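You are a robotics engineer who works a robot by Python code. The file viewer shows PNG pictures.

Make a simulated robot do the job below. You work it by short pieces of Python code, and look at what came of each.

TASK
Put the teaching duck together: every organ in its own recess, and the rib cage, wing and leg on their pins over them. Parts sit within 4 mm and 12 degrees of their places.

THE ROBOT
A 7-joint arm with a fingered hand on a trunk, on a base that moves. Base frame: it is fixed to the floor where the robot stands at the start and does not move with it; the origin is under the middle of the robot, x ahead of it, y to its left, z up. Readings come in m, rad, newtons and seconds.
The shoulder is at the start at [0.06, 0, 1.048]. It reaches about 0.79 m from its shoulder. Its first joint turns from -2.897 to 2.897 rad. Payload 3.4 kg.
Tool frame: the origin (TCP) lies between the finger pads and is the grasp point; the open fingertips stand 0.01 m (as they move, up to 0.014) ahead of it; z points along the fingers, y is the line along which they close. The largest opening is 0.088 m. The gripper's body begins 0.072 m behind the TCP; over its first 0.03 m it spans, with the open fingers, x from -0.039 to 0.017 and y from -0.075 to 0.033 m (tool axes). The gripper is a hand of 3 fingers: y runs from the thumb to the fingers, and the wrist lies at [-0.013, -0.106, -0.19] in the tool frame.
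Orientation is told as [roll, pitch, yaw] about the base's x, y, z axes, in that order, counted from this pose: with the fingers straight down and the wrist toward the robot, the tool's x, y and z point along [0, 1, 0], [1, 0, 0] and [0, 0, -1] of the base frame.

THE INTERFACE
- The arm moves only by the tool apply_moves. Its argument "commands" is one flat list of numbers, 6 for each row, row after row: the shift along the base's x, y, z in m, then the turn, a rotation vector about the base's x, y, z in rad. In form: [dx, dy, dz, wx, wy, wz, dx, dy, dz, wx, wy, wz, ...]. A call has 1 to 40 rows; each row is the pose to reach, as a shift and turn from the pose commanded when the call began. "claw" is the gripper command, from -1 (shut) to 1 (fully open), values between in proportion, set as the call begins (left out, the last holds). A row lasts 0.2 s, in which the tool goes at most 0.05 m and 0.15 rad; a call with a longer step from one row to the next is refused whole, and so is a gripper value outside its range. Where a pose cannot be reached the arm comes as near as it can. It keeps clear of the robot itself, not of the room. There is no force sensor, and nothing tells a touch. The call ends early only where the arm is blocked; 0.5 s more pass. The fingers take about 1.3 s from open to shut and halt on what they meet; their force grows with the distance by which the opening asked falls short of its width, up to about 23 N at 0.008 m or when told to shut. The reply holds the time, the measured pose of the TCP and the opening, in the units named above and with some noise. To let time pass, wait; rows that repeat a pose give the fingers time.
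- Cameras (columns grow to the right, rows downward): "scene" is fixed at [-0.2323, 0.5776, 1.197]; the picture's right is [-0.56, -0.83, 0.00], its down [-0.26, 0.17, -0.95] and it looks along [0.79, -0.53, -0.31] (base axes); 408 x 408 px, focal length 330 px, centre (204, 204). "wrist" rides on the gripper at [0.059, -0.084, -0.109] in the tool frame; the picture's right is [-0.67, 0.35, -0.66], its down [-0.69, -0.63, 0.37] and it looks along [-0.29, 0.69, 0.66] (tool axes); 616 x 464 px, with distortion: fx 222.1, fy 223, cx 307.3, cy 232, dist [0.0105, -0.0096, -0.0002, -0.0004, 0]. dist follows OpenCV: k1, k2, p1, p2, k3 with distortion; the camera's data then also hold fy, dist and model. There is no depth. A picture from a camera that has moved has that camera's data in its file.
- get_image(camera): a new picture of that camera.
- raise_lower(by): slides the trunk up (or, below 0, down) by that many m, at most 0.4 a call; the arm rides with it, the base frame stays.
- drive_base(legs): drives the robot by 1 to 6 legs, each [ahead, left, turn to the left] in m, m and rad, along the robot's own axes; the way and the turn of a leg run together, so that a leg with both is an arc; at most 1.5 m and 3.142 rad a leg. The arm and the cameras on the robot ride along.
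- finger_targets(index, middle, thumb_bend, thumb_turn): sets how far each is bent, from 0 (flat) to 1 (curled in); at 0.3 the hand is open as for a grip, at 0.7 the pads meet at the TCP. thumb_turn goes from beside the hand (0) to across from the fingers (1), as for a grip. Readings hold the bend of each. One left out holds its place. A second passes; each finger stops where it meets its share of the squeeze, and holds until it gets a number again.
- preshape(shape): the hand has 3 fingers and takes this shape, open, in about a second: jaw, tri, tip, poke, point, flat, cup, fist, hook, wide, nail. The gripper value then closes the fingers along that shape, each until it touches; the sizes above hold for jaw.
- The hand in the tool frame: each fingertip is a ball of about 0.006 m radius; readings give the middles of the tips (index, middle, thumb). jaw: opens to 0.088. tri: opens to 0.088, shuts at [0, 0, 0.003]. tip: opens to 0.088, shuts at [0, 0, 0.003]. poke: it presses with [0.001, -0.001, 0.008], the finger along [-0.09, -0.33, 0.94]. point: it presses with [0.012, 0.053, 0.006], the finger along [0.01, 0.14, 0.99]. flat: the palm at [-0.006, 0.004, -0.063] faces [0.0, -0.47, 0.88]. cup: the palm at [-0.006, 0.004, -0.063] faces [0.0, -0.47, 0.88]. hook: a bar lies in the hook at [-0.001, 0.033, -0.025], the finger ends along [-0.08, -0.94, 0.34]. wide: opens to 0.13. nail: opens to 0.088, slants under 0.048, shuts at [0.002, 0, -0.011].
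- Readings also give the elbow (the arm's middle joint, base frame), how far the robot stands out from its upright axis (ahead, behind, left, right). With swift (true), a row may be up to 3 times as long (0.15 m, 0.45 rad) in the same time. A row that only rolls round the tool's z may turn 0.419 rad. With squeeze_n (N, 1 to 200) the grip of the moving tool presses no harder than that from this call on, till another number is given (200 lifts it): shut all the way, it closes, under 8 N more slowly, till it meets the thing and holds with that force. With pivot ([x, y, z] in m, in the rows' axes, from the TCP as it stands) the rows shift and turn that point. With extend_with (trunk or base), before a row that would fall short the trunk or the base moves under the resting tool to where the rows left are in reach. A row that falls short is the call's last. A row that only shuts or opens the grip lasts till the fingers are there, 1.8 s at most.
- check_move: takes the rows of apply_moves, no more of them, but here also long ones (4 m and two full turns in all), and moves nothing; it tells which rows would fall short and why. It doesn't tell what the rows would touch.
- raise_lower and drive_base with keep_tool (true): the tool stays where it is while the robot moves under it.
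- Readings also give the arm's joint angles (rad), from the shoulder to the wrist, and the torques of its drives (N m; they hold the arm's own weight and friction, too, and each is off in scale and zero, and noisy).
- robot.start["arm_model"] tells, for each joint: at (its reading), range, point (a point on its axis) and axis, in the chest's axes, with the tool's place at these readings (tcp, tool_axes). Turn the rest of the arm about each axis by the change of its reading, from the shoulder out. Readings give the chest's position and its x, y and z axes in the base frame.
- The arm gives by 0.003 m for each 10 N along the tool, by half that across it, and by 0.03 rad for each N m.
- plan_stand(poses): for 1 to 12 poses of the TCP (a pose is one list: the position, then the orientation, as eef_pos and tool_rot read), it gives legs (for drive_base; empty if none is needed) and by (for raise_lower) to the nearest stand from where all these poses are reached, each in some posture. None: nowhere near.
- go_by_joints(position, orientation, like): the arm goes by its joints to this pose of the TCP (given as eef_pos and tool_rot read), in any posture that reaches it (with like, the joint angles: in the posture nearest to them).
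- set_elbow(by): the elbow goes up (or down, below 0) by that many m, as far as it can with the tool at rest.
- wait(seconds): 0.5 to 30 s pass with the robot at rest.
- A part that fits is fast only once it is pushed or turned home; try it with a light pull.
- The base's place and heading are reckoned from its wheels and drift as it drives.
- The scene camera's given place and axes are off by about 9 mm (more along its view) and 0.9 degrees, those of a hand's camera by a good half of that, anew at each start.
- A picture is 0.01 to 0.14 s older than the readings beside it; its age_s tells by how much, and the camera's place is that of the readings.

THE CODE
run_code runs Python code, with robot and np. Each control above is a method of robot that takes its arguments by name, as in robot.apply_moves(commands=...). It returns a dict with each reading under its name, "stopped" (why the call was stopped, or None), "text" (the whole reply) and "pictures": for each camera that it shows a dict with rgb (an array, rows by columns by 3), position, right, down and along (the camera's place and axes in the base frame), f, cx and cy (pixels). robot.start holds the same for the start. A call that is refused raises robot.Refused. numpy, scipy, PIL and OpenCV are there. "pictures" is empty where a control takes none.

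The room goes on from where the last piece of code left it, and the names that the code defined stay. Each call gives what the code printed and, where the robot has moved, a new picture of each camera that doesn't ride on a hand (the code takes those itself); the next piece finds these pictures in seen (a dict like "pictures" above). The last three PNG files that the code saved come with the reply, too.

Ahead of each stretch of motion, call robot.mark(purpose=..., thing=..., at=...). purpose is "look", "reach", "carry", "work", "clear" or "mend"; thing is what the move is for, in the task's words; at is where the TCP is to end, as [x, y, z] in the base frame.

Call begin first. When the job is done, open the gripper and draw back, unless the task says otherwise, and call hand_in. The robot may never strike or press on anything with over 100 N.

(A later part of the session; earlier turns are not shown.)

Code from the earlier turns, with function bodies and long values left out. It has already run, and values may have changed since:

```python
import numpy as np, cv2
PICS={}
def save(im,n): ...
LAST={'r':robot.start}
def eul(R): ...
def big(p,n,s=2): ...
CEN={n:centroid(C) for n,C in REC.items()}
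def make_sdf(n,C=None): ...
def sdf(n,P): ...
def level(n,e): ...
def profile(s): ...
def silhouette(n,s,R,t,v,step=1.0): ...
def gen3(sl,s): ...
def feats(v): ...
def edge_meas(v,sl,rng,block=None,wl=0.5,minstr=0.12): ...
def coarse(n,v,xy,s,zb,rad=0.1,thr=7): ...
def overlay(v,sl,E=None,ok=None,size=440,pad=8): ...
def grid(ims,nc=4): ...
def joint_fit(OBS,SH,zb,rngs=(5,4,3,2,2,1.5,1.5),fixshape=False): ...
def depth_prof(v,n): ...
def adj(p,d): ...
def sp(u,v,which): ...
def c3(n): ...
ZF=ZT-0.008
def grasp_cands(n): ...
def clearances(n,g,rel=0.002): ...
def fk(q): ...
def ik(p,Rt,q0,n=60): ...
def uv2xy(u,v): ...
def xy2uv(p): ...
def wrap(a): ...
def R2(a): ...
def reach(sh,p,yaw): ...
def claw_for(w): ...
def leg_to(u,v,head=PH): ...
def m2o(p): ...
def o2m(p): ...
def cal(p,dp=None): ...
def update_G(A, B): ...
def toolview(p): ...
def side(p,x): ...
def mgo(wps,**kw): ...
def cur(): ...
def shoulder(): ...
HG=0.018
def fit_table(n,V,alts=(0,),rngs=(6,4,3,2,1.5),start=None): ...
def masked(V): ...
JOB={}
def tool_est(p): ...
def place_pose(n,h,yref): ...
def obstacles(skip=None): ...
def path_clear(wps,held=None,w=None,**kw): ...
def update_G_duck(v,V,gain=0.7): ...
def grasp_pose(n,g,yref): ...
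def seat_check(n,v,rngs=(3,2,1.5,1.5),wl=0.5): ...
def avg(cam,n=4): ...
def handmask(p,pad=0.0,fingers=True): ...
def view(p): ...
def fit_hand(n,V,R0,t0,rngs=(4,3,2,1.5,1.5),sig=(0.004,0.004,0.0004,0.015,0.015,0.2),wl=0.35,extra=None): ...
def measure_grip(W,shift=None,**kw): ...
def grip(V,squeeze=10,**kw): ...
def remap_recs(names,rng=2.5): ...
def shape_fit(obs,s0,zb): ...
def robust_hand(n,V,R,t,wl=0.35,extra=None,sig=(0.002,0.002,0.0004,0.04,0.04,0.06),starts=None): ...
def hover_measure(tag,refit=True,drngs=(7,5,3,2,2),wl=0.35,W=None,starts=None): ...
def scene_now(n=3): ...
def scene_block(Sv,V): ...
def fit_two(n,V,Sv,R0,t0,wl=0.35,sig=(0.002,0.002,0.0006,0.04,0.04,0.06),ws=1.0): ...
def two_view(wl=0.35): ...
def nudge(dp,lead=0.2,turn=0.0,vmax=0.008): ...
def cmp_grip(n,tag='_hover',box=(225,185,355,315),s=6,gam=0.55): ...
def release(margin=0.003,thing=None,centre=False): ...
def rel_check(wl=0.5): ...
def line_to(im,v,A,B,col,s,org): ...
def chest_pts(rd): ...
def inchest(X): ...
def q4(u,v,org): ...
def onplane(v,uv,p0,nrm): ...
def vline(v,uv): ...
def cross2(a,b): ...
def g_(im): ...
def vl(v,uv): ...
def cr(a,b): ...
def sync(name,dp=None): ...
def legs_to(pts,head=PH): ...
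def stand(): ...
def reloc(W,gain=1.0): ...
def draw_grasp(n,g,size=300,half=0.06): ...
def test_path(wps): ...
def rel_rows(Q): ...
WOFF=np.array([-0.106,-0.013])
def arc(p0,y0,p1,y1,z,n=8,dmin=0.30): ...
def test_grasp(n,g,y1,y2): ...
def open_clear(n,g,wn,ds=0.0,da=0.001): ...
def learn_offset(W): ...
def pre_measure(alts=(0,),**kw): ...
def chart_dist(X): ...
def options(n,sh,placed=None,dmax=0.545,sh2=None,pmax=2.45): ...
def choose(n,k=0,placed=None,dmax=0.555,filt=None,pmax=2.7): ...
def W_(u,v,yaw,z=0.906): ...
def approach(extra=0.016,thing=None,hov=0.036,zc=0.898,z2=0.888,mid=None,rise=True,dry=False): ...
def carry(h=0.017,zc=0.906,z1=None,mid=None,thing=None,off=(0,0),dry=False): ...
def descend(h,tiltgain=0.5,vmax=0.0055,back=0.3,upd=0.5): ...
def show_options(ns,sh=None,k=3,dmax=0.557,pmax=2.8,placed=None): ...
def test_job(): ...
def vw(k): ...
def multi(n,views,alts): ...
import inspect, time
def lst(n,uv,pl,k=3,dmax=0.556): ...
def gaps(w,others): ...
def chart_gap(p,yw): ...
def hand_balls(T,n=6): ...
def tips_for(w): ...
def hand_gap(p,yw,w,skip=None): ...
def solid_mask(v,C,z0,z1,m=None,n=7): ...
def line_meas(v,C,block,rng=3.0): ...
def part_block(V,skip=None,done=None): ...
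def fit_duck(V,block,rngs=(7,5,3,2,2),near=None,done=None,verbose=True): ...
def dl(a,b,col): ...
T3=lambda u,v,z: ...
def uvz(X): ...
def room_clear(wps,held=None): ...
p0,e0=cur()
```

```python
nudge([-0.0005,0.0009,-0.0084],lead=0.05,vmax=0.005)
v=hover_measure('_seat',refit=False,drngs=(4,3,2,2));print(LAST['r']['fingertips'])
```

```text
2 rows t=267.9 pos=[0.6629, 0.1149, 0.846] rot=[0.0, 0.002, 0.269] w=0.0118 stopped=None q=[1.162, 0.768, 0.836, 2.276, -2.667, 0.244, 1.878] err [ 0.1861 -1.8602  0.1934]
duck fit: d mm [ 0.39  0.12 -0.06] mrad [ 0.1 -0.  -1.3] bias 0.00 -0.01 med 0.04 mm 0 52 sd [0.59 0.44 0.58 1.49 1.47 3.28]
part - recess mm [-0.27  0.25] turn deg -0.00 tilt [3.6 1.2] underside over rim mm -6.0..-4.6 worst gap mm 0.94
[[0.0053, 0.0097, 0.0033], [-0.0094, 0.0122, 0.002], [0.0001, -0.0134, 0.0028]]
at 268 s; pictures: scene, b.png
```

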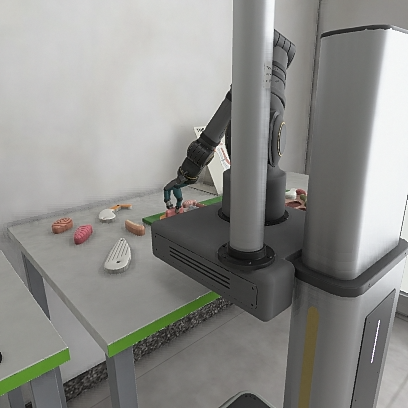

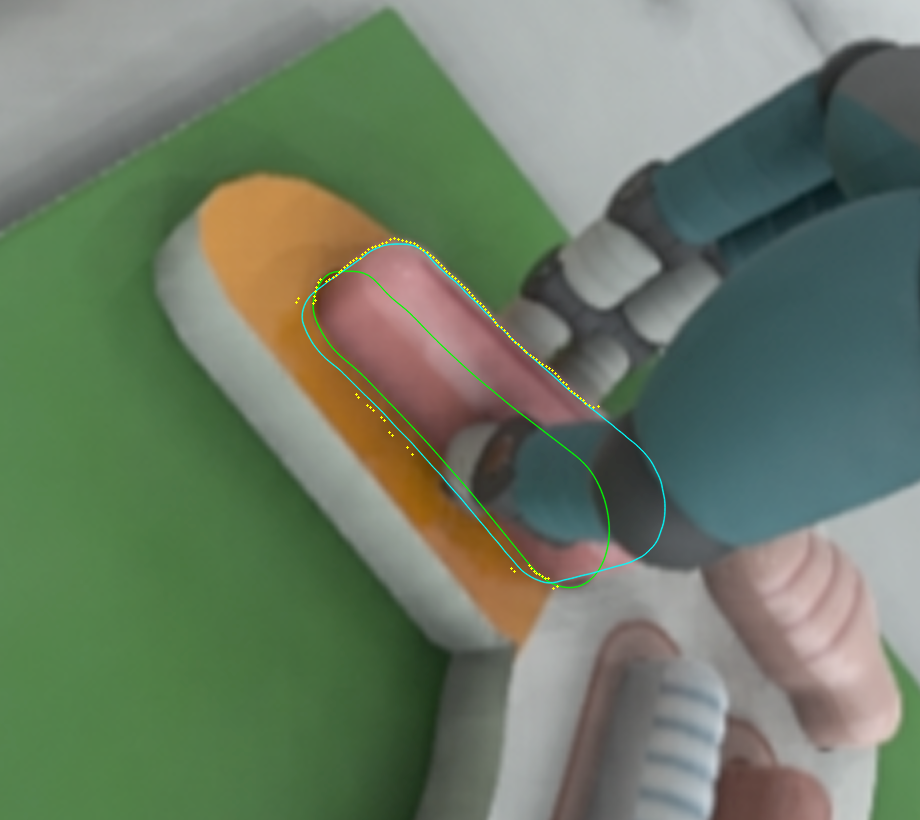

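```python
release(margin=0.003,thing='tongue')
save(rel_check(0.4),'c.png')
res=fit_table('pancreas',view(PICS['tongue_hover']),alts=(0,np.pi))
show_options(['lung'],k=4)
choose('lung');test_job();g=JOB['g']
for w in (g['w'],g['w']+0.006): print(hand_gap(np.r_[CEN['lung']+g['c']+0.002*g['a'],ZF+HG],JOB['y2'],w))
approach(thing='lung',dry=True,zc=0.880,z2=0.876)
```

```text
t=269.0 pos=[0.6627, 0.1152, 0.846] rot=[0.002, 0.002, 0.269] w=0.0227 stopped=None q=[1.164, 0.768, 0.836, 2.276, -2.667, 0.244, 1.88]
[[0.0044, 0.0187, 0.0044], [-0.0083, 0.0189, 0.0026], [-0.0005, -0.019, 0.0031]]
duck fit: d mm [ 0.45  0.13 -0.07] mrad [ 0.1 -0.  -1.4] bias 0.00 -0.01 med 0.05 mm 0 51 sd [0.6  0.44 0.58 1.49 1.48 3.38]
tongue seat: mm [0.4 0.5 1.2] deg [-0.7  0.2  0.1] 57
pancreas fit [(np.float64(0.2), [0.6649, 0.2551, -1.6165]), (np.float64(1.17), [0.6608, 0.2518, 1.4395])] moved mm [-1.1  1.9 -0.7]
lung cost 1.5 al 0.14 w 0.037 yaws 1.12 0.14 wrist 0.443 0.323 clear 0.0045
lung al 0.14 s -0.004 |c| 0.004 w 0.037 cost 0.5 dif 0.0005 yaws 1.12 0.14 wrist 0.44 0.32 clear 0.0045 [ 0.   -0.06  0.06] {'stomach': 0.0045, 'pin': 0.027}
every row is in reach
{'stomach': 4.1}
{'stomach': 2.0}
clearances mm {'tongue': 2.4} {'chart': 318, 'by': 2, 'wall': 169, 'console': 169}
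at 269 s; pictures: scene, c.png, a.png
```

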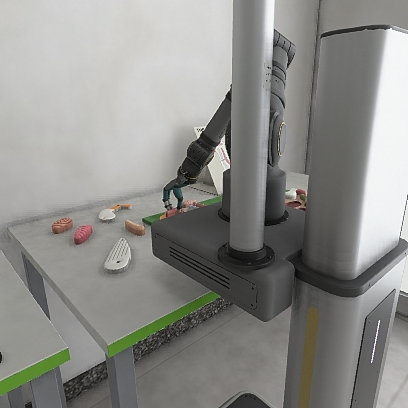

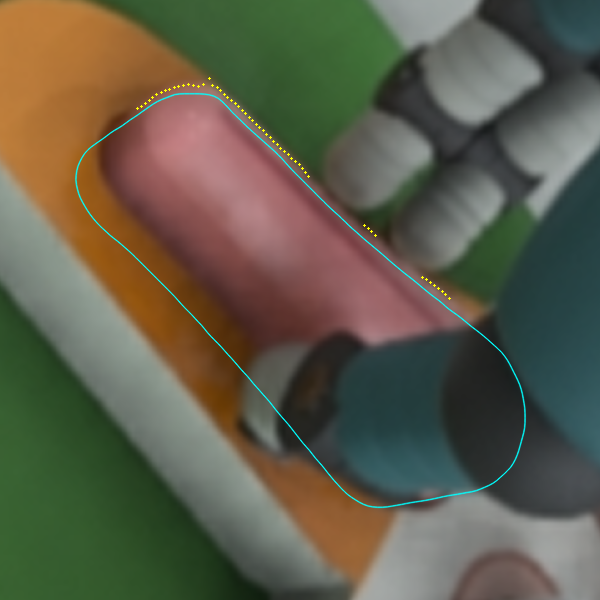

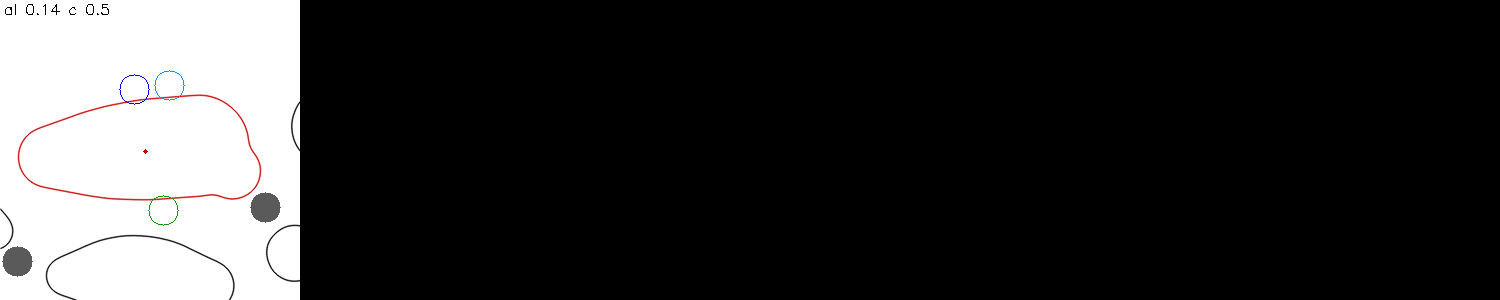

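```python
approach(thing='lung',zc=0.880,z2=0.876)
V,im=pre_measure(alts=(0,np.pi));save(im,'b.png')
res=fit_table('intestine',V,alts=(0,np.pi),rngs=(10,6,4,3,2,1.5));save(overlay(V,*res[2:],500),'c.png')
```

```text
clearances mm {'tongue': 2.4} {'chart': 318, 'by': 2, 'wall': 169, 'console': 169}
9 rows t=272.4 pos=[0.7272, 0.3906, 0.8533] rot=[0.005, 0.001, 1.108] w=0.0543 stopped=None q=[0.028, 0.871, 0.323, 1.599, -2.402, -0.339, 1.632] err [ 0.0426 -0.59   -1.849 ]
elbow [0.491, 0.167, 1.2546] chest z 1.1111
aim offset mm [ 1.4 -0.2 -0.1]
lung fit [(np.float64(0.18), [0.7124, 0.3967, 0.9801]), (np.float64(0.94), [0.715, 0.3974, 4.2487])] moved mm [-0.1 -1.  -3.2]
intestine fit [(np.float64(0.06), [0.8214, 0.4303, -2.5095]), (np.float64(0.07), [0.8159, 0.4394, 0.4706])] moved mm [-3.8 -0.6 12.8]
at 272 s; pictures: scene, a.png, b.png, c.png
```

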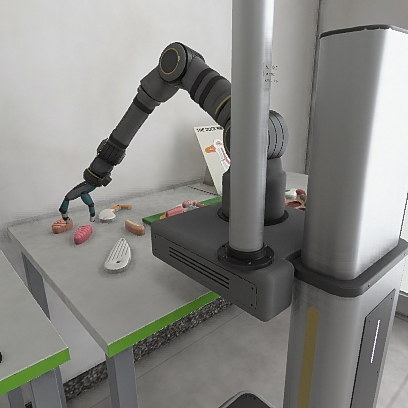

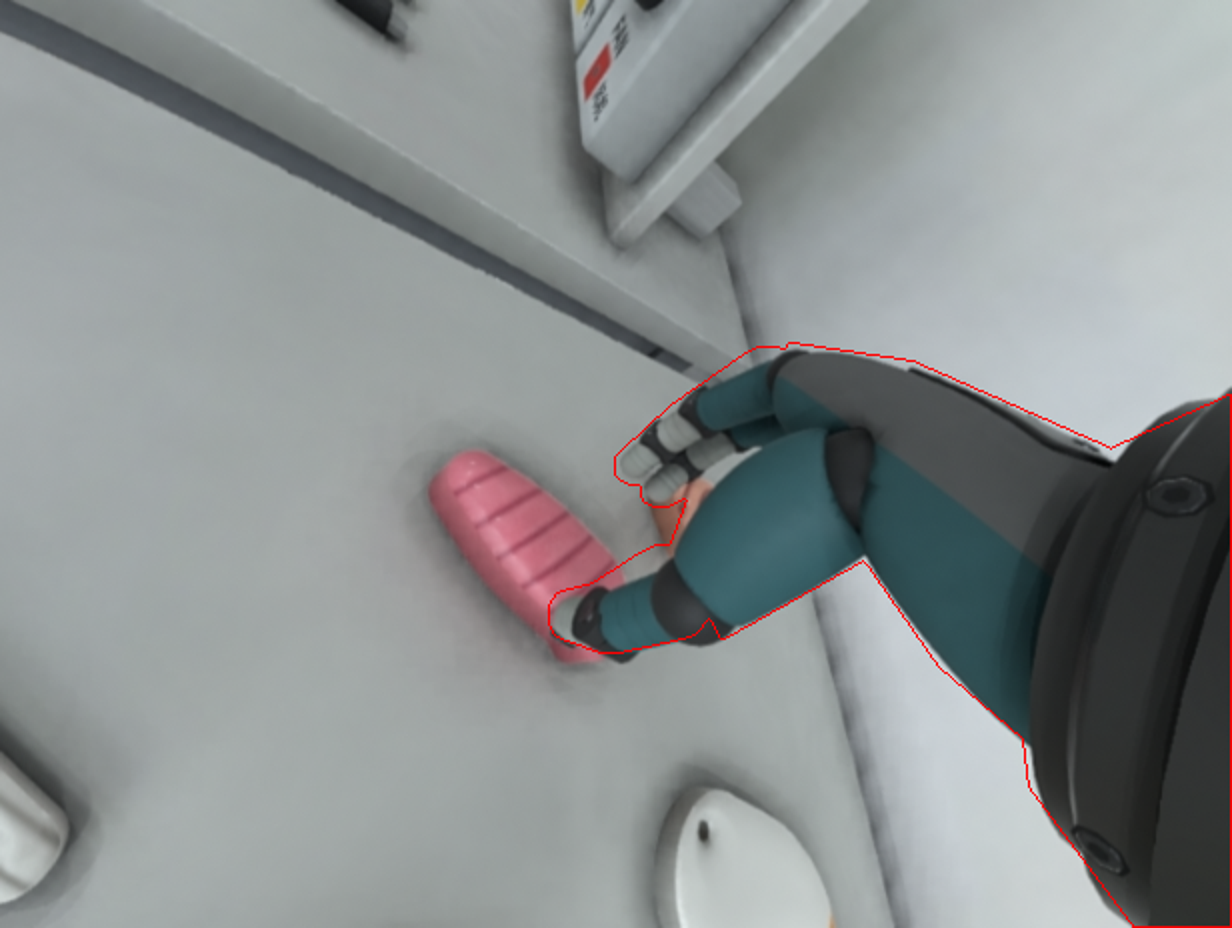

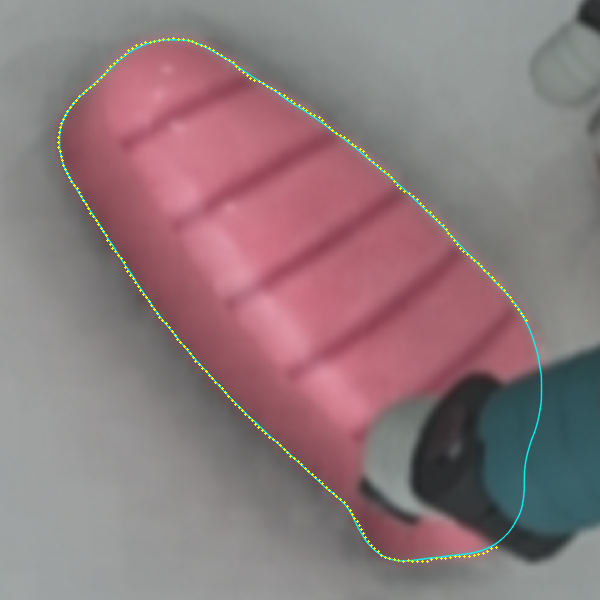

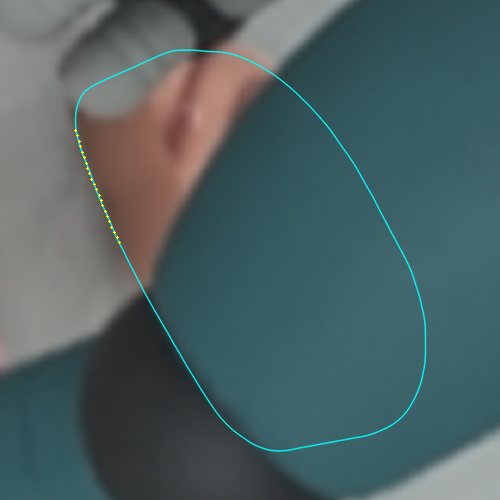

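```python
V,im=grip(V,squeeze=10);save(im,'b.png')
carry(thing='lung',dry=True,z1=0.878,zc=0.904,off=(0.003,0.003))
```

```text
3 rows t=273.4 pos=[0.7262, 0.39, 0.8185] rot=[0.005, 0.001, 1.108] w=0.0543 stopped=None q=[0.059, 0.977, 0.361, 1.569, -2.372, -0.278, 1.539] err [-0.4528 -0.1838 -0.6663]
t=275.2 pos=[0.7262, 0.3901, 0.8185] rot=[0.003, -0.001, 1.108] w=0.03 stopped=None q=[0.059, 0.977, 0.363, 1.571, -2.372, -0.278, 1.538] [[0.0055, 0.0187, 0.004], [-0.0091, 0.0212, 0.0031], [0.0006, -0.0234, 0.0031]] expected w 0.0372
in hand: d mm [-0.68 -0.6  -0.11] deg [ 0.11 -0.51  0.26] grow px 0.02 med 0.13 288 of 371
part origin in tool mm [ 4.5 -2.9 17.5]
clearances mm {'pins': 7.9} {'chart': 208, 'by': 0, 'wall': 170, 'console': 170}
at 275 s; pictures: scene, b.png
```

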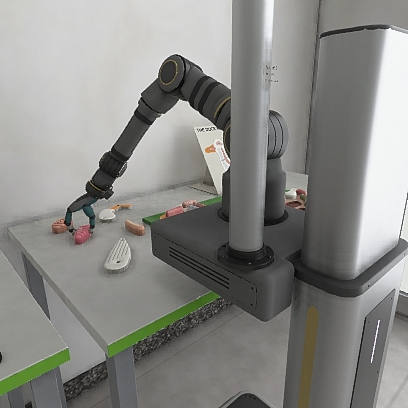

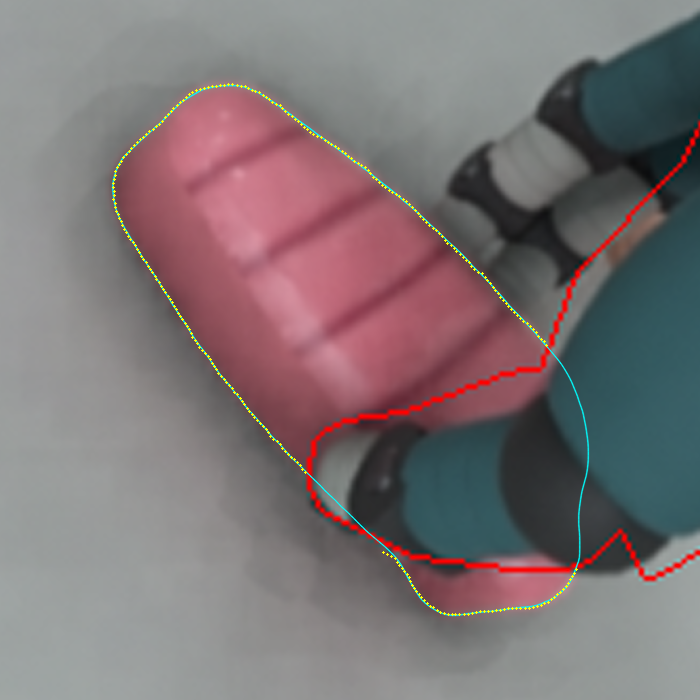

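```python
carry(thing='lung',z1=0.880,zc=0.904,off=(0.002,0.002),h=0.016)
v=hover_measure('_hover');big(PICS['lung_hover'],'a.png')
```

```text
clearances mm {'pins': 6.5} {'chart': 208, 'by': 0, 'wall': 170, 'console': 170}
18 rows t=279.5 pos=[0.5845, -0.0862, 0.8586] rot=[-0.002, 0.002, 0.128] w=0.0312 stopped=None q=[1.276, 0.557, 0.284, 2.173, -1.775, -0.41, 0.805] err [-1.0067  0.3347 -0.4605]
[[0.0054, 0.02, 0.0027], [-0.0086, 0.0204, 0.0028], [0.0007, -0.025, 0.0023]] elbow [0.3509, -0.009, 1.3148]
score 0.78 in-hand change mm [-0.8 -0.1  0.5] deg [ 0.8  0.9 -0.7] | px 0.28 med 0.14 289 of 373
duck fit: d mm [ 1.37 -0.84  0.04] mrad [ 0.3  0.4 -1.3] bias -0.23 0.05 med 0.18 mm 51 77 sd [0.21 0.18 0.26 1.29 1.42 1.89]
part - recess mm [2.5  1.55] turn deg -0.56 tilt [ 0.7 -0.1] underside over rim mm 8.3..8.9 worst gap mm -1.98
at 279 s; pictures: scene, b.png, a.png
```

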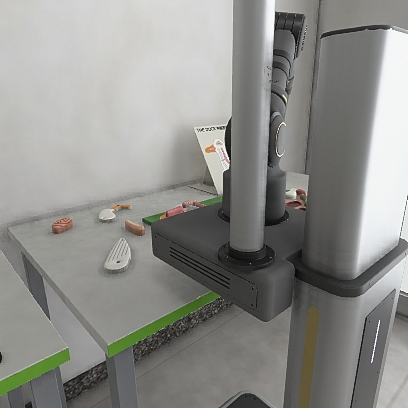

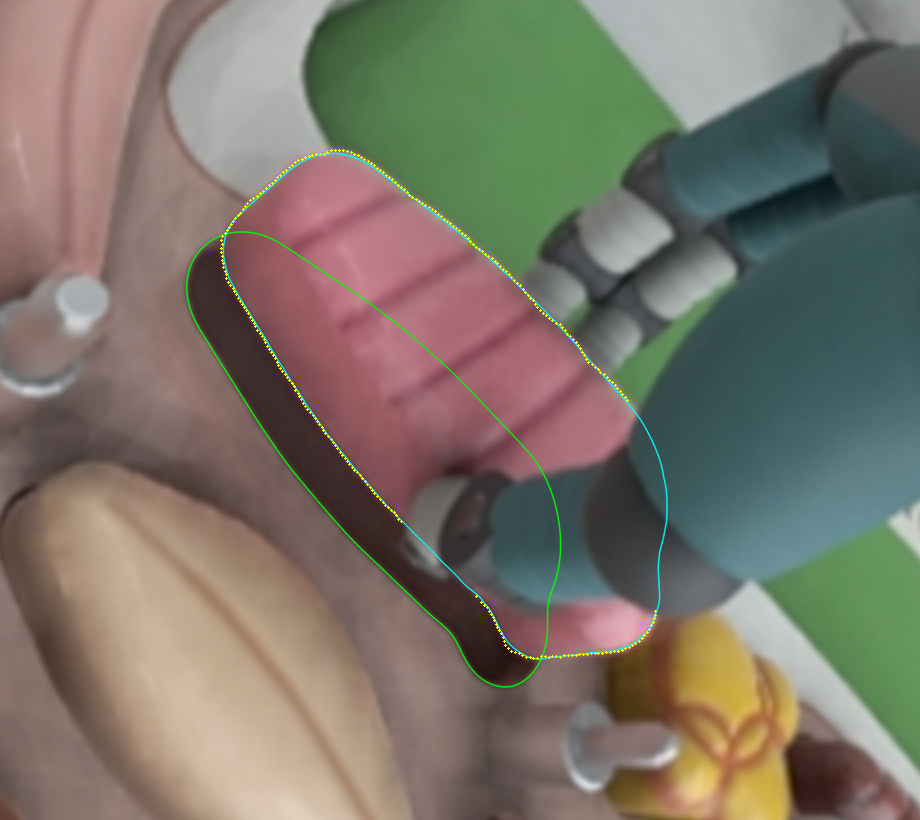

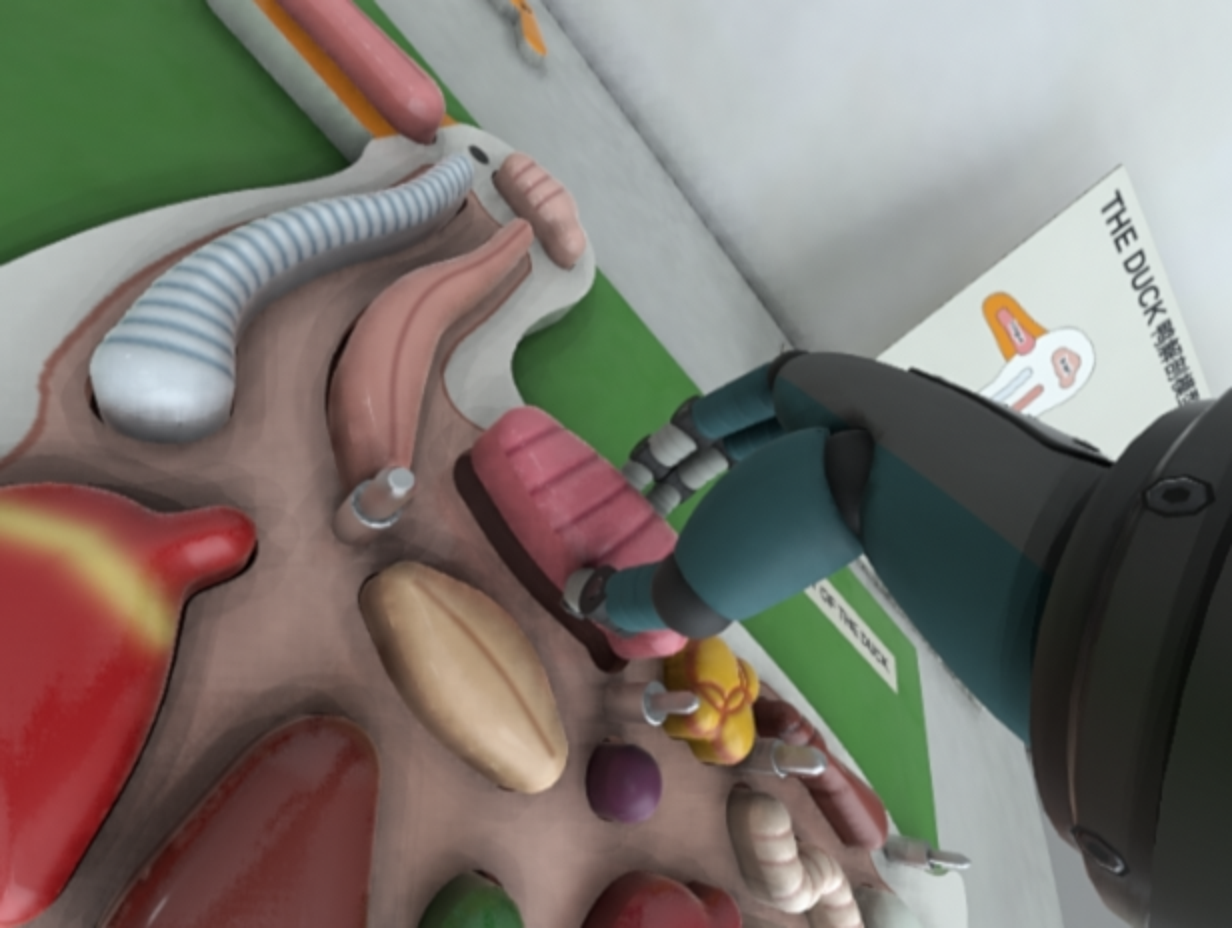

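```python
descend(0.0098,tiltgain=0.0,back=0.0,upd=0.4)
v=hover_measure('_low',refit=False,drngs=(4,3,2,2))
```

```text
G [0.0051 0.0025 0.0007] -0.0114
shift mm [-2.46 -1.51 -6.51] turn deg [-0.   -0.    0.56] dev [ 1.4 -0.3  0. ]
3 rows t=281.2 pos=[0.5839, -0.088, 0.8515] rot=[-0.002, 0.002, 0.137] w=0.0316 stopped=None q=[1.285, 0.583, 0.281, 2.162, -1.765, -0.41, 0.77] err [ 0.8735  0.0151 -1.0491]
[[0.0041, 0.0189, 0.0027], [-0.0098, 0.0198, 0.0035], [-0.0001, -0.0251, 0.0015]]
duck fit: d mm [ 0.46 -0.48  0.28] mrad [-0.2  0.3  1.2] bias -0.03 0.07 med 0.10 mm 1 75 sd [0.27 0.24 0.29 1.27 1.42 1.95]
part - recess mm [ 0.83 -0.28] turn deg 0.02 tilt [ 0.7 -0.2] underside over rim mm 1.3..1.8 worst gap mm 0.41
at 281 s; pictures: scene, b.png
```

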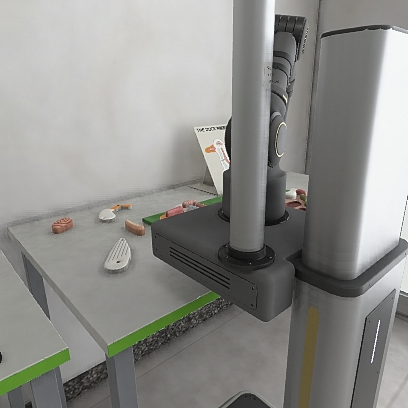

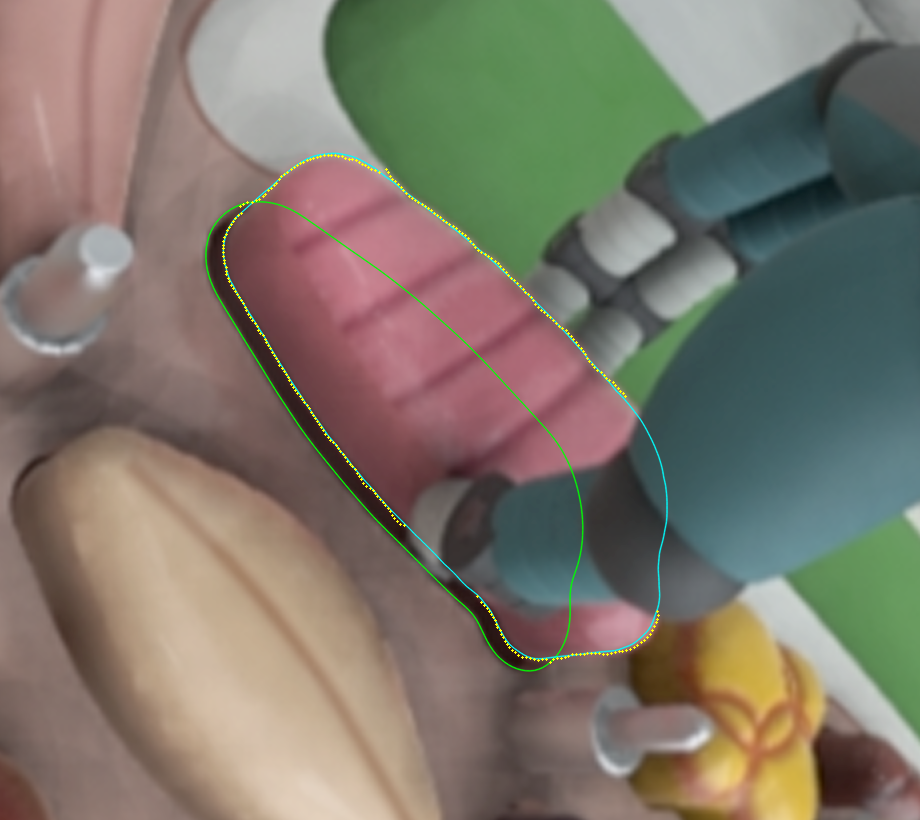

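```python
nudge([-0.0005,0.0003,-0.0091],lead=0.1,vmax=0.005)
v=hover_measure('_seat',refit=False,drngs=(4,3,2,2));print(LAST['r']['fingertips'])
pt,Rt=JOB['v']['T'];yw=eul(Rt)[2]
for w,s in ((0.042,-0.003),(0.043,-0.002),(0.045,-0.001),(0.048,0)):
    T=tips_for(w)+[0,s,0];print(w,s,gaps(T,['stomach']),hand_gap(pt+Rt[:,1]*s,yw,w))
```

```text
2 rows t=281.9 pos=[0.5828, -0.0879, 0.8422] rot=[-0.002, 0.002, 0.137] w=0.0315 stopped=None q=[1.295, 0.616, 0.29, 2.157, -1.724, -0.4, 0.712] err [ 0.27   -0.1906 -1.2491]
duck fit: d mm [ 0.47  0.67 -0.11] mrad [ 0.2  0.4 -0.4] bias 0.00 0.05 med 0.09 mm 0 73 sd [0.27 0.24 0.28 1.27 1.42 2.11]
part - recess mm [-0.41 -0.11] turn deg -0.07 tilt [ 0.7 -0.1] underside over rim mm -7.9..-7.4 worst gap mm 0.84
[[0.0041, 0.0189, 0.0027], [-0.0098, 0.0198, 0.0035], [-0.0013, -0.0248, 0.0023]]
0.042 -0.003 {'lung': array([2.1, 2.8, 2. ]), 'stomach': array([25.1, 26.3,  4.6]), 'pin': array([59.8, 52.1, 27.8])} {'stomach': 0.7}
0.043 -0.002 {'lung': array([3.6, 4.3, 1.5]), 'stomach': array([25.1, 26.3,  5. ]), 'pin': array([61. , 53.4, 27.8])} {'stomach': 1.2}
0.045 -0.001 {'lung': array([5.6, 6.3, 1.5]), 'stomach': array([25.1, 26.2,  5. ]), 'pin': array([62.6, 55.2, 27.8])} {'stomach': 1.4}
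0.048 0 {'lung': array([8.1, 8.8, 2. ]), 'stomach': array([25.1, 26.2,  4.6]), 'pin': array([64.6, 57.4, 27.8])} {'stomach': 1.2}
at 282 s; pictures: scene, b.png
```

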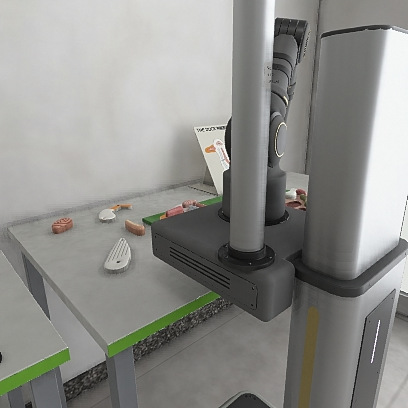

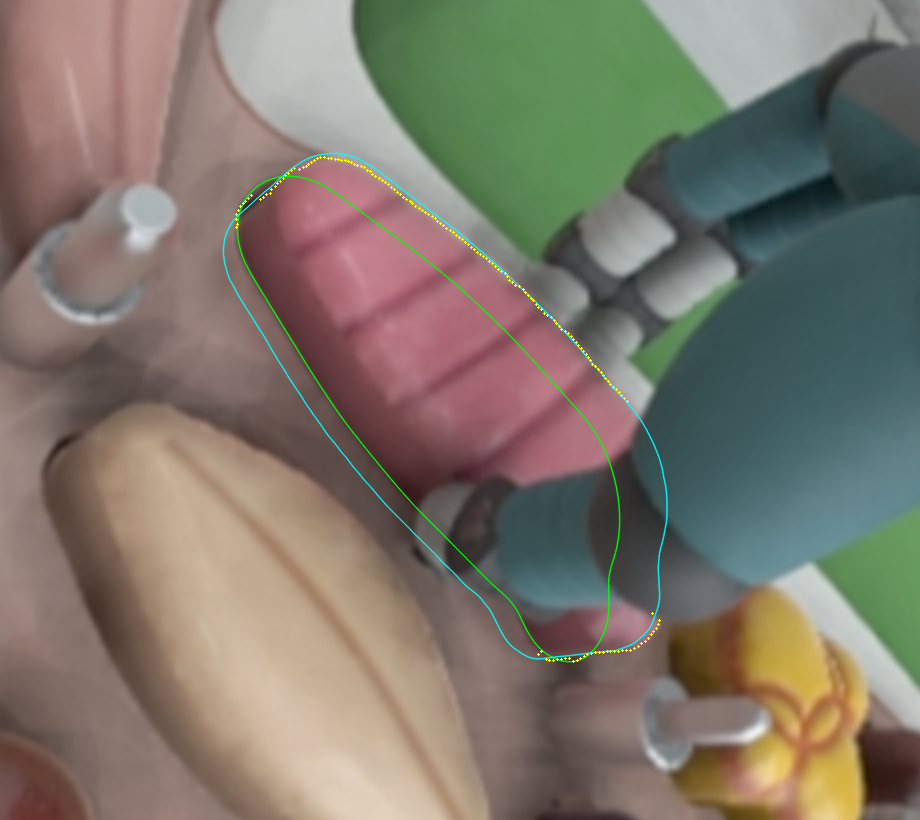

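```python
release(margin=0.0025,thing='lung')
save(rel_check(0.4),'c.png')
show_options(['intestine'],k=4)
choose('intestine',pmax=2.8);test_job();g=JOB['g']
for w in (g['w'],g['w']+0.006): print(hand_gap(np.r_[CEN['intestine']+g['c']+0.002*g['a'],ZF+HG],JOB['y2'],w))
approach(thing='intestine',dry=True,zc=0.895,z2=0.88)
```

```text
t=283.1 pos=[0.5832, -0.0875, 0.8421] rot=[-0.002, 0.002, 0.137] w=0.0465 stopped=None q=[1.295, 0.618, 0.291, 2.157, -1.721, -0.398, 0.709]
[[0.0039, 0.0295, 0.0028], [-0.0095, 0.0303, 0.0029], [0.0002, -0.0302, 0.0019]]
duck fit: d mm [ 0.5   0.69 -0.14] mrad [ 0.3  0.4 -0.3] bias 0.00 0.06 med 0.09 mm 0 72 sd [0.28 0.25 0.29 1.28 1.42 2.11]
lung seat: mm [-0.3 -0.8 -0.3] deg [-0.   0.9  0.2] 113
intestine cost 2.7 al 3.28 w 0.046 yaws 0.77 -3.00 wrist 0.530 0.496 clear 0.0048
intestine al 3.28 s -0.002 |c| 0.002 w 0.046 cost 0.2 dif 0.0005 yaws 0.77 -3.00 wrist 0.53 0.50 clear 0.0048 [ 0.06 -0.07  0.01] {'pancreas': -0.0005, 'cecum': 0.0048, 'pin': 0.0248}
would fall short: row 15, 16, 17, 18, 19, 20, 21, 22, 23, 24, 25 (row 15: joint 7 at its end (1 is at the shoulder); short by 0.023 m and 0.122 rad; another posture of the arm reaches the last pose; with extend_with the robot looks for a place from which the rows are in reach)
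{'cecum': 2.2}
{'cecum': 1.1}
clearances mm {'stomach': 3.8, 'lung': 1.9} {'chart': 209, 'by': 0, 'wall': 78, 'console': 161}
at 283 s; pictures: scene, c.png, a.png
```

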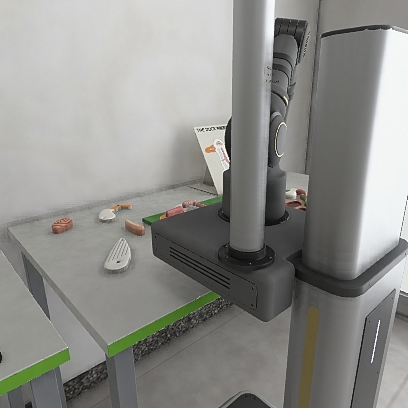

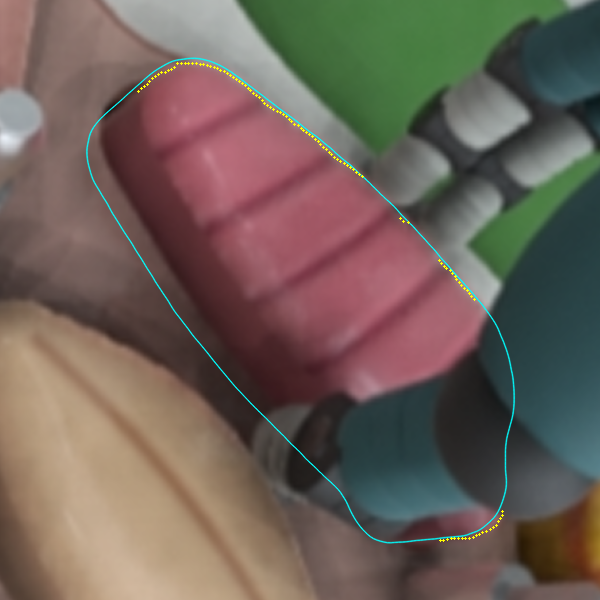

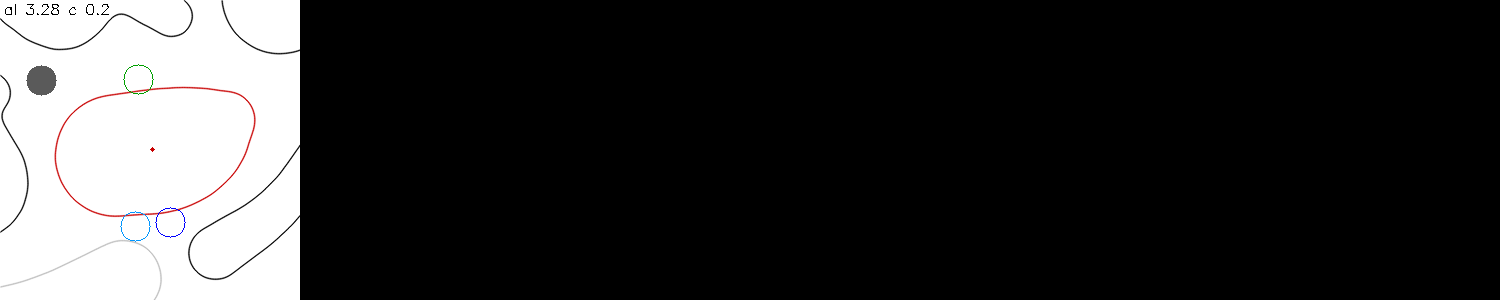

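```python
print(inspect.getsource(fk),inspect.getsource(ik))
n='intestine';g=JOB['g'];p,yw=grasp_pose(n,g,JOB['y1']);q=np.r_[CEN[n]+g['c'],ZF+HG];p0,e0=cur();y2=JOB['y2'];sh=shoulder()
def polar(d,az,yaw,z):
    w=sh+d*np.array([np.cos(az),np.sin(az)]);return (np.r_[w-R2(yaw)@WOFF,z],[0,0,yaw])
def azd(p,y): w=p[:2]+R2(y)@WOFF-sh;return round(np.arctan2(w[1],w[0]),2),round(np.linalg.norm(w),3)
print(azd(p0,e0[2]),azd(p,yw),azd(q,y2))
def whole(ma,mc):
    return [(p0+[0,0,0.055],e0)]+ma+[(p+[0,0,0.06],[0,0,yw]),(p,[0,0,yw]),(p+[0,0,0.065],[0,0,yw])]+mc+[(q+[0,0,0.065],[0,0,y2]),(q,[0,0,y2])]
base=arc(p,yw,q,y2,0.906)
for d in (0.30,0.33,0.36,0.40):
    for rel in (-0.2,-0.5):
        c=test_path(whole([polar(d,0.3,0.3+rel,0.895)],base));print('approach',d,rel,c[:110].replace('\n',' '))
for d in (0.30,0.34,0.38):
    for az,yy in ((0.2,0.3),(0.0,0.0),(-0.2,-0.2)):
        m=polar(d,az,yy,0.90);m2=polar(d+0.02,az-0.3,yy-1.0,0.906);c=test_path(whole([],[m,m2]));print('carry',d,az,yy,c[:110].replace('\n',' '))
```

```text
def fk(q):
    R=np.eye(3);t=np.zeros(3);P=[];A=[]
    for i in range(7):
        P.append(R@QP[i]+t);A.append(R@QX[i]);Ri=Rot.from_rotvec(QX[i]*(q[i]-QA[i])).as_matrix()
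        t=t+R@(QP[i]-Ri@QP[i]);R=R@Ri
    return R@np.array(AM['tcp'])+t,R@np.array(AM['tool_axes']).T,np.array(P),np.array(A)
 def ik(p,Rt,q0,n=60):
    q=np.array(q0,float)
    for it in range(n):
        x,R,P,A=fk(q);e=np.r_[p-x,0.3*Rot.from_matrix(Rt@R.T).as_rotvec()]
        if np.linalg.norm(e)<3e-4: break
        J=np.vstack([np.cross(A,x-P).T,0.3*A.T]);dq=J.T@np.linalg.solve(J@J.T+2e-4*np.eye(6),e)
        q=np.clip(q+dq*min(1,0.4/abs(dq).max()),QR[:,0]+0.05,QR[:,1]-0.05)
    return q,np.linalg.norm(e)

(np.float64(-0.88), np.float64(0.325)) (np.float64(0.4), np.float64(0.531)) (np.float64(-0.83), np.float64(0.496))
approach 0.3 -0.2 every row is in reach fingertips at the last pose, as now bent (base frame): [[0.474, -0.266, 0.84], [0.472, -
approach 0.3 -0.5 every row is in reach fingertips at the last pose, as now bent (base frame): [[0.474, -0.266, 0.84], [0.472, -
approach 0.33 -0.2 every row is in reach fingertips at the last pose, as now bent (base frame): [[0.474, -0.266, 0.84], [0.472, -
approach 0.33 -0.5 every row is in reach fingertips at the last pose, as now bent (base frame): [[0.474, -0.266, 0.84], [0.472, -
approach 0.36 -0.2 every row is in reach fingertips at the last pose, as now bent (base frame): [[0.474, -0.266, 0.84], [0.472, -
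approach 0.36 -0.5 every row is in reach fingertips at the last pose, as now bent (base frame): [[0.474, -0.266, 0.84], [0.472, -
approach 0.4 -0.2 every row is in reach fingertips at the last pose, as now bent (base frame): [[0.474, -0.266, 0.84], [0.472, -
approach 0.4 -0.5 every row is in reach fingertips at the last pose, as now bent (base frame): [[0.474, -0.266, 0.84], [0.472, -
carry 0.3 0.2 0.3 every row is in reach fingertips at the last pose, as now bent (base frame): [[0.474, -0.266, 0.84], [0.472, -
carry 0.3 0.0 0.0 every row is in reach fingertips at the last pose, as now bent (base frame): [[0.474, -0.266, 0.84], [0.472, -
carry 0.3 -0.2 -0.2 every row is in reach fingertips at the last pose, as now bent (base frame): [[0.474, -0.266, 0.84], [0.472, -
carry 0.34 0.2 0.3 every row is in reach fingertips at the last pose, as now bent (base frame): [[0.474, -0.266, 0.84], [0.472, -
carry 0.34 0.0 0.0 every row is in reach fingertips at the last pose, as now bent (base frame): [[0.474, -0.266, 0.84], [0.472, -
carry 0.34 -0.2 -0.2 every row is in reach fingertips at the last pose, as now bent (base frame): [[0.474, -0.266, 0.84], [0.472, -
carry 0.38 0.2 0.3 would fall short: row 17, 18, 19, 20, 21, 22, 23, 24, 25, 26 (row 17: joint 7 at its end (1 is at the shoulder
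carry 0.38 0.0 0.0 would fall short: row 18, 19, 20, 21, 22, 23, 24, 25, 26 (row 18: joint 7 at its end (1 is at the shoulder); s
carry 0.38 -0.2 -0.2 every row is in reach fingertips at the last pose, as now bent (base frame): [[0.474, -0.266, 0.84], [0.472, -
at 283 s; pictures: scene
```

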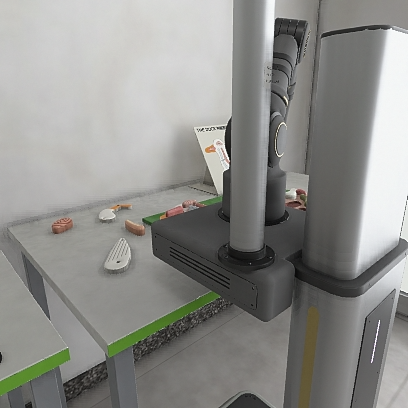

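```python
ma=[polar(0.37,0.28,-0.05,0.893)]
print(test_path(whole(ma,base))[:60])
approach(thing='intestine',zc=0.893,z2=0.88,mid=ma)
V,im=pre_measure(alts=(0,np.pi));save(im,'b.png')
p,yw=grasp_pose(n,g,JOB['y1']);print(test_path([(p,[0,0,yw]),(p+[0,0,0.065],[0,0,yw])]+arc(p,yw,q,y2,0.906)+[(q+[0,0,0.065],[0,0,y2]),(q,[0,0,y2])])[:150])
```

```text
every row is in reach
fingertips at the last pose, as now be
clearances mm {'stomach': 3.8, 'lung': 1.9} {'chart': 210, 'by': 0, 'wall': 78, 'console': 161}
18 rows t=288.7 pos=[0.8349, 0.4243, 0.8561] rot=[-0.003, -0.003, 0.76] w=0.0611 stopped=None q=[-0.065, 1.187, 0.393, 0.995, -0.148, 0.401, -0.403] err [0.7511 0.9891 0.9596]
elbow [0.5231, 0.1983, 1.1787] chest z 1.1097
aim offset mm [1.7 0.9 0.7]
intestine fit [(np.float64(0.18), [0.8194, 0.4311, -2.5848]), (np.float64(0.78), [0.8239, 0.4283, 0.5761])] moved mm [ -2.    0.8 -75.3]
every row is in reach
fingertips at the last pose, as now bent (base frame): [[0.466, -0.269, 0.84], [0.464, -0.254, 0.84], [0.54, -0.254, 0.84]]
at 289 s; pictures: scene, a.png, b.png
```

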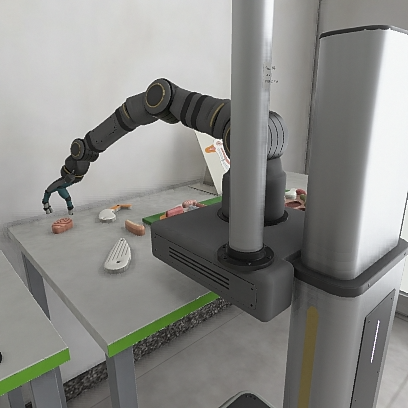

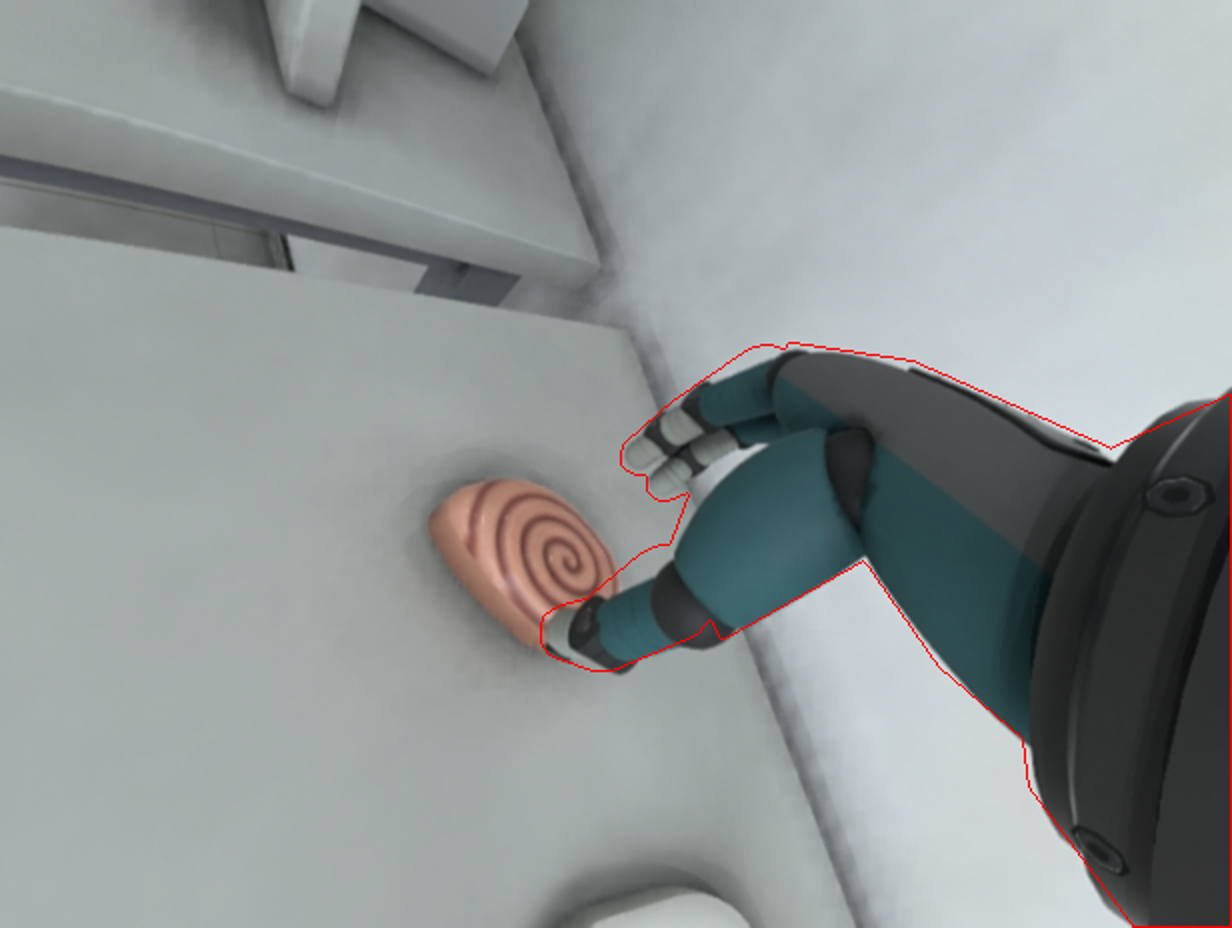

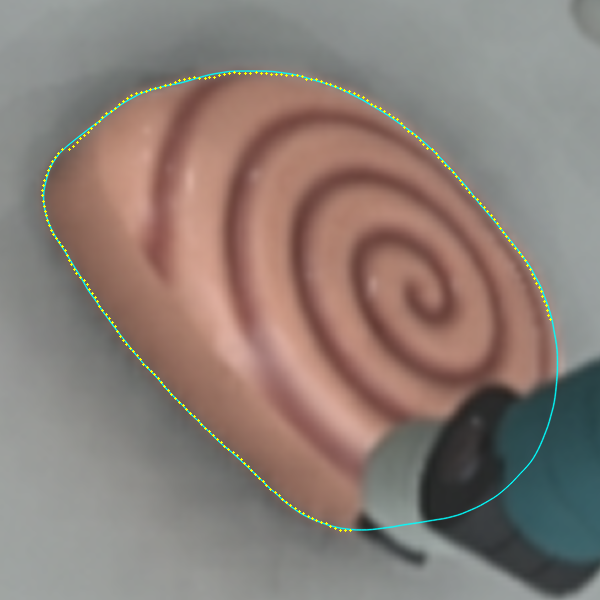

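```python
V,im=grip(V,squeeze=11);save(im,'b.png')
carry(thing='intestine',dry=True,z1=0.880,zc=0.906,off=(0.001,0.0))
```

```text
3 rows t=290.0 pos=[0.831, 0.4233, 0.8185] rot=[-0.002, -0.001, 0.688] w=0.0611 stopped=None q=[-0.117, 1.241, 0.314, 0.998, -0.141, 0.314, -0.309] err [-0.6309 -0.3902 -0.4403]
t=291.4 pos=[0.8308, 0.4229, 0.819] rot=[-0.002, -0.001, 0.688] w=0.0404 stopped=None q=[-0.117, 1.239, 0.314, 1.002, -0.141, 0.314, -0.309] [[0.0049, 0.0255, 0.0029], [-0.0098, 0.0253, 0.0036], [-0.0003, -0.0284, 0.0028]] expected w 0.0462
in hand: d mm [-0.14 -1.14  0.11] deg [ 0.07 -0.33 -0.21] grow px 0.23 med 0.13 201 of 325
part origin in tool mm [ 1.8 -3.1 19. ]
clearances mm {'pins': 10.2, 'cecum': 6.8} {'chart': 222, 'by': 6, 'wall': 79, 'console': 163}
at 291 s; pictures: scene, b.png
```

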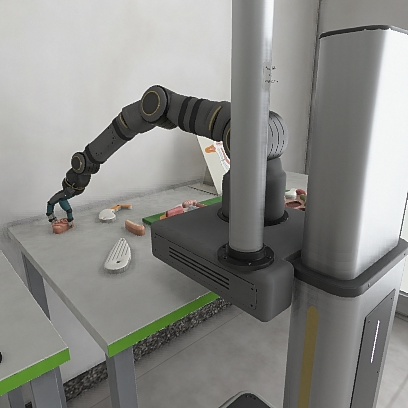

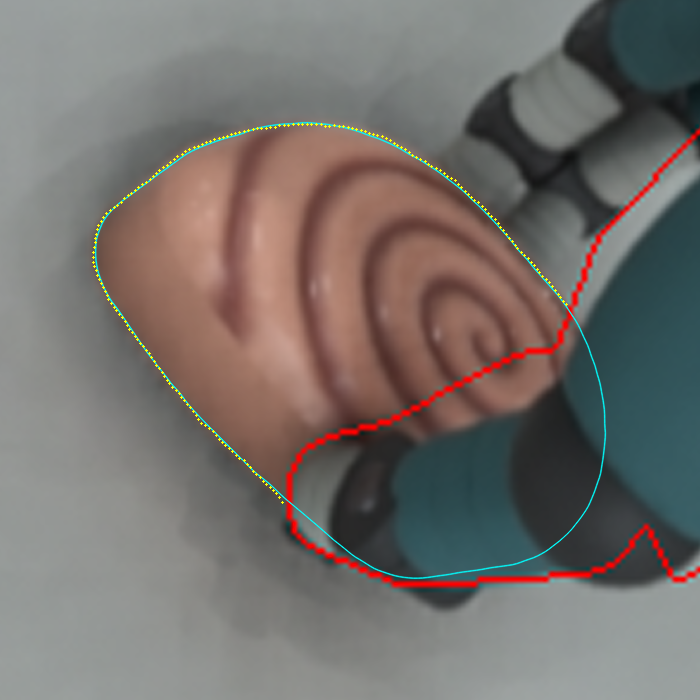

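```python
carry(thing='intestine',z1=0.885,zc=0.910,off=(0.001,0.0),h=0.017)
v=hover_measure('_hover');big(PICS['intestine_hover'],'a.png')
```

```text
clearances mm {'cecum': 6.8} {'chart': 224, 'by': 6, 'wall': 79, 'console': 163}
32 rows t=299.0 pos=[0.5011, -0.2591, 0.8614] rot=[0.0, 0.004, -3.006] w=0.0376 stopped=None q=[0.328, 1.381, -1.152, 1.299, 0.592, 1.318, 1.805] err [ 0.0166 -0.4435 -0.2085]
[[0.0055, 0.0251, 0.004], [-0.0087, 0.0246, 0.0028], [0.0002, -0.0279, 0.0031]] elbow [0.5241, 0.0582, 1.1481]
score 0.72 in-hand change mm [0.6 0.1 0.1] deg [0.9 1.5 0.4] | px 0.29 med 0.16 203 of 327
duck fit: d mm [-0.49 -0.44  0.13] mrad [-0.1  0.1  2.3] bias 0.01 0.06 med 0.09 mm 28 53 sd [0.2  0.27 0.39 1.47 1.49 2.06]
part - recess mm [1.46 0.54] turn deg 0.56 tilt [ 1.6 -0.9] underside over rim mm 8.2..10.4 worst gap mm -0.35
at 299 s; pictures: scene, b.png, a.png
```

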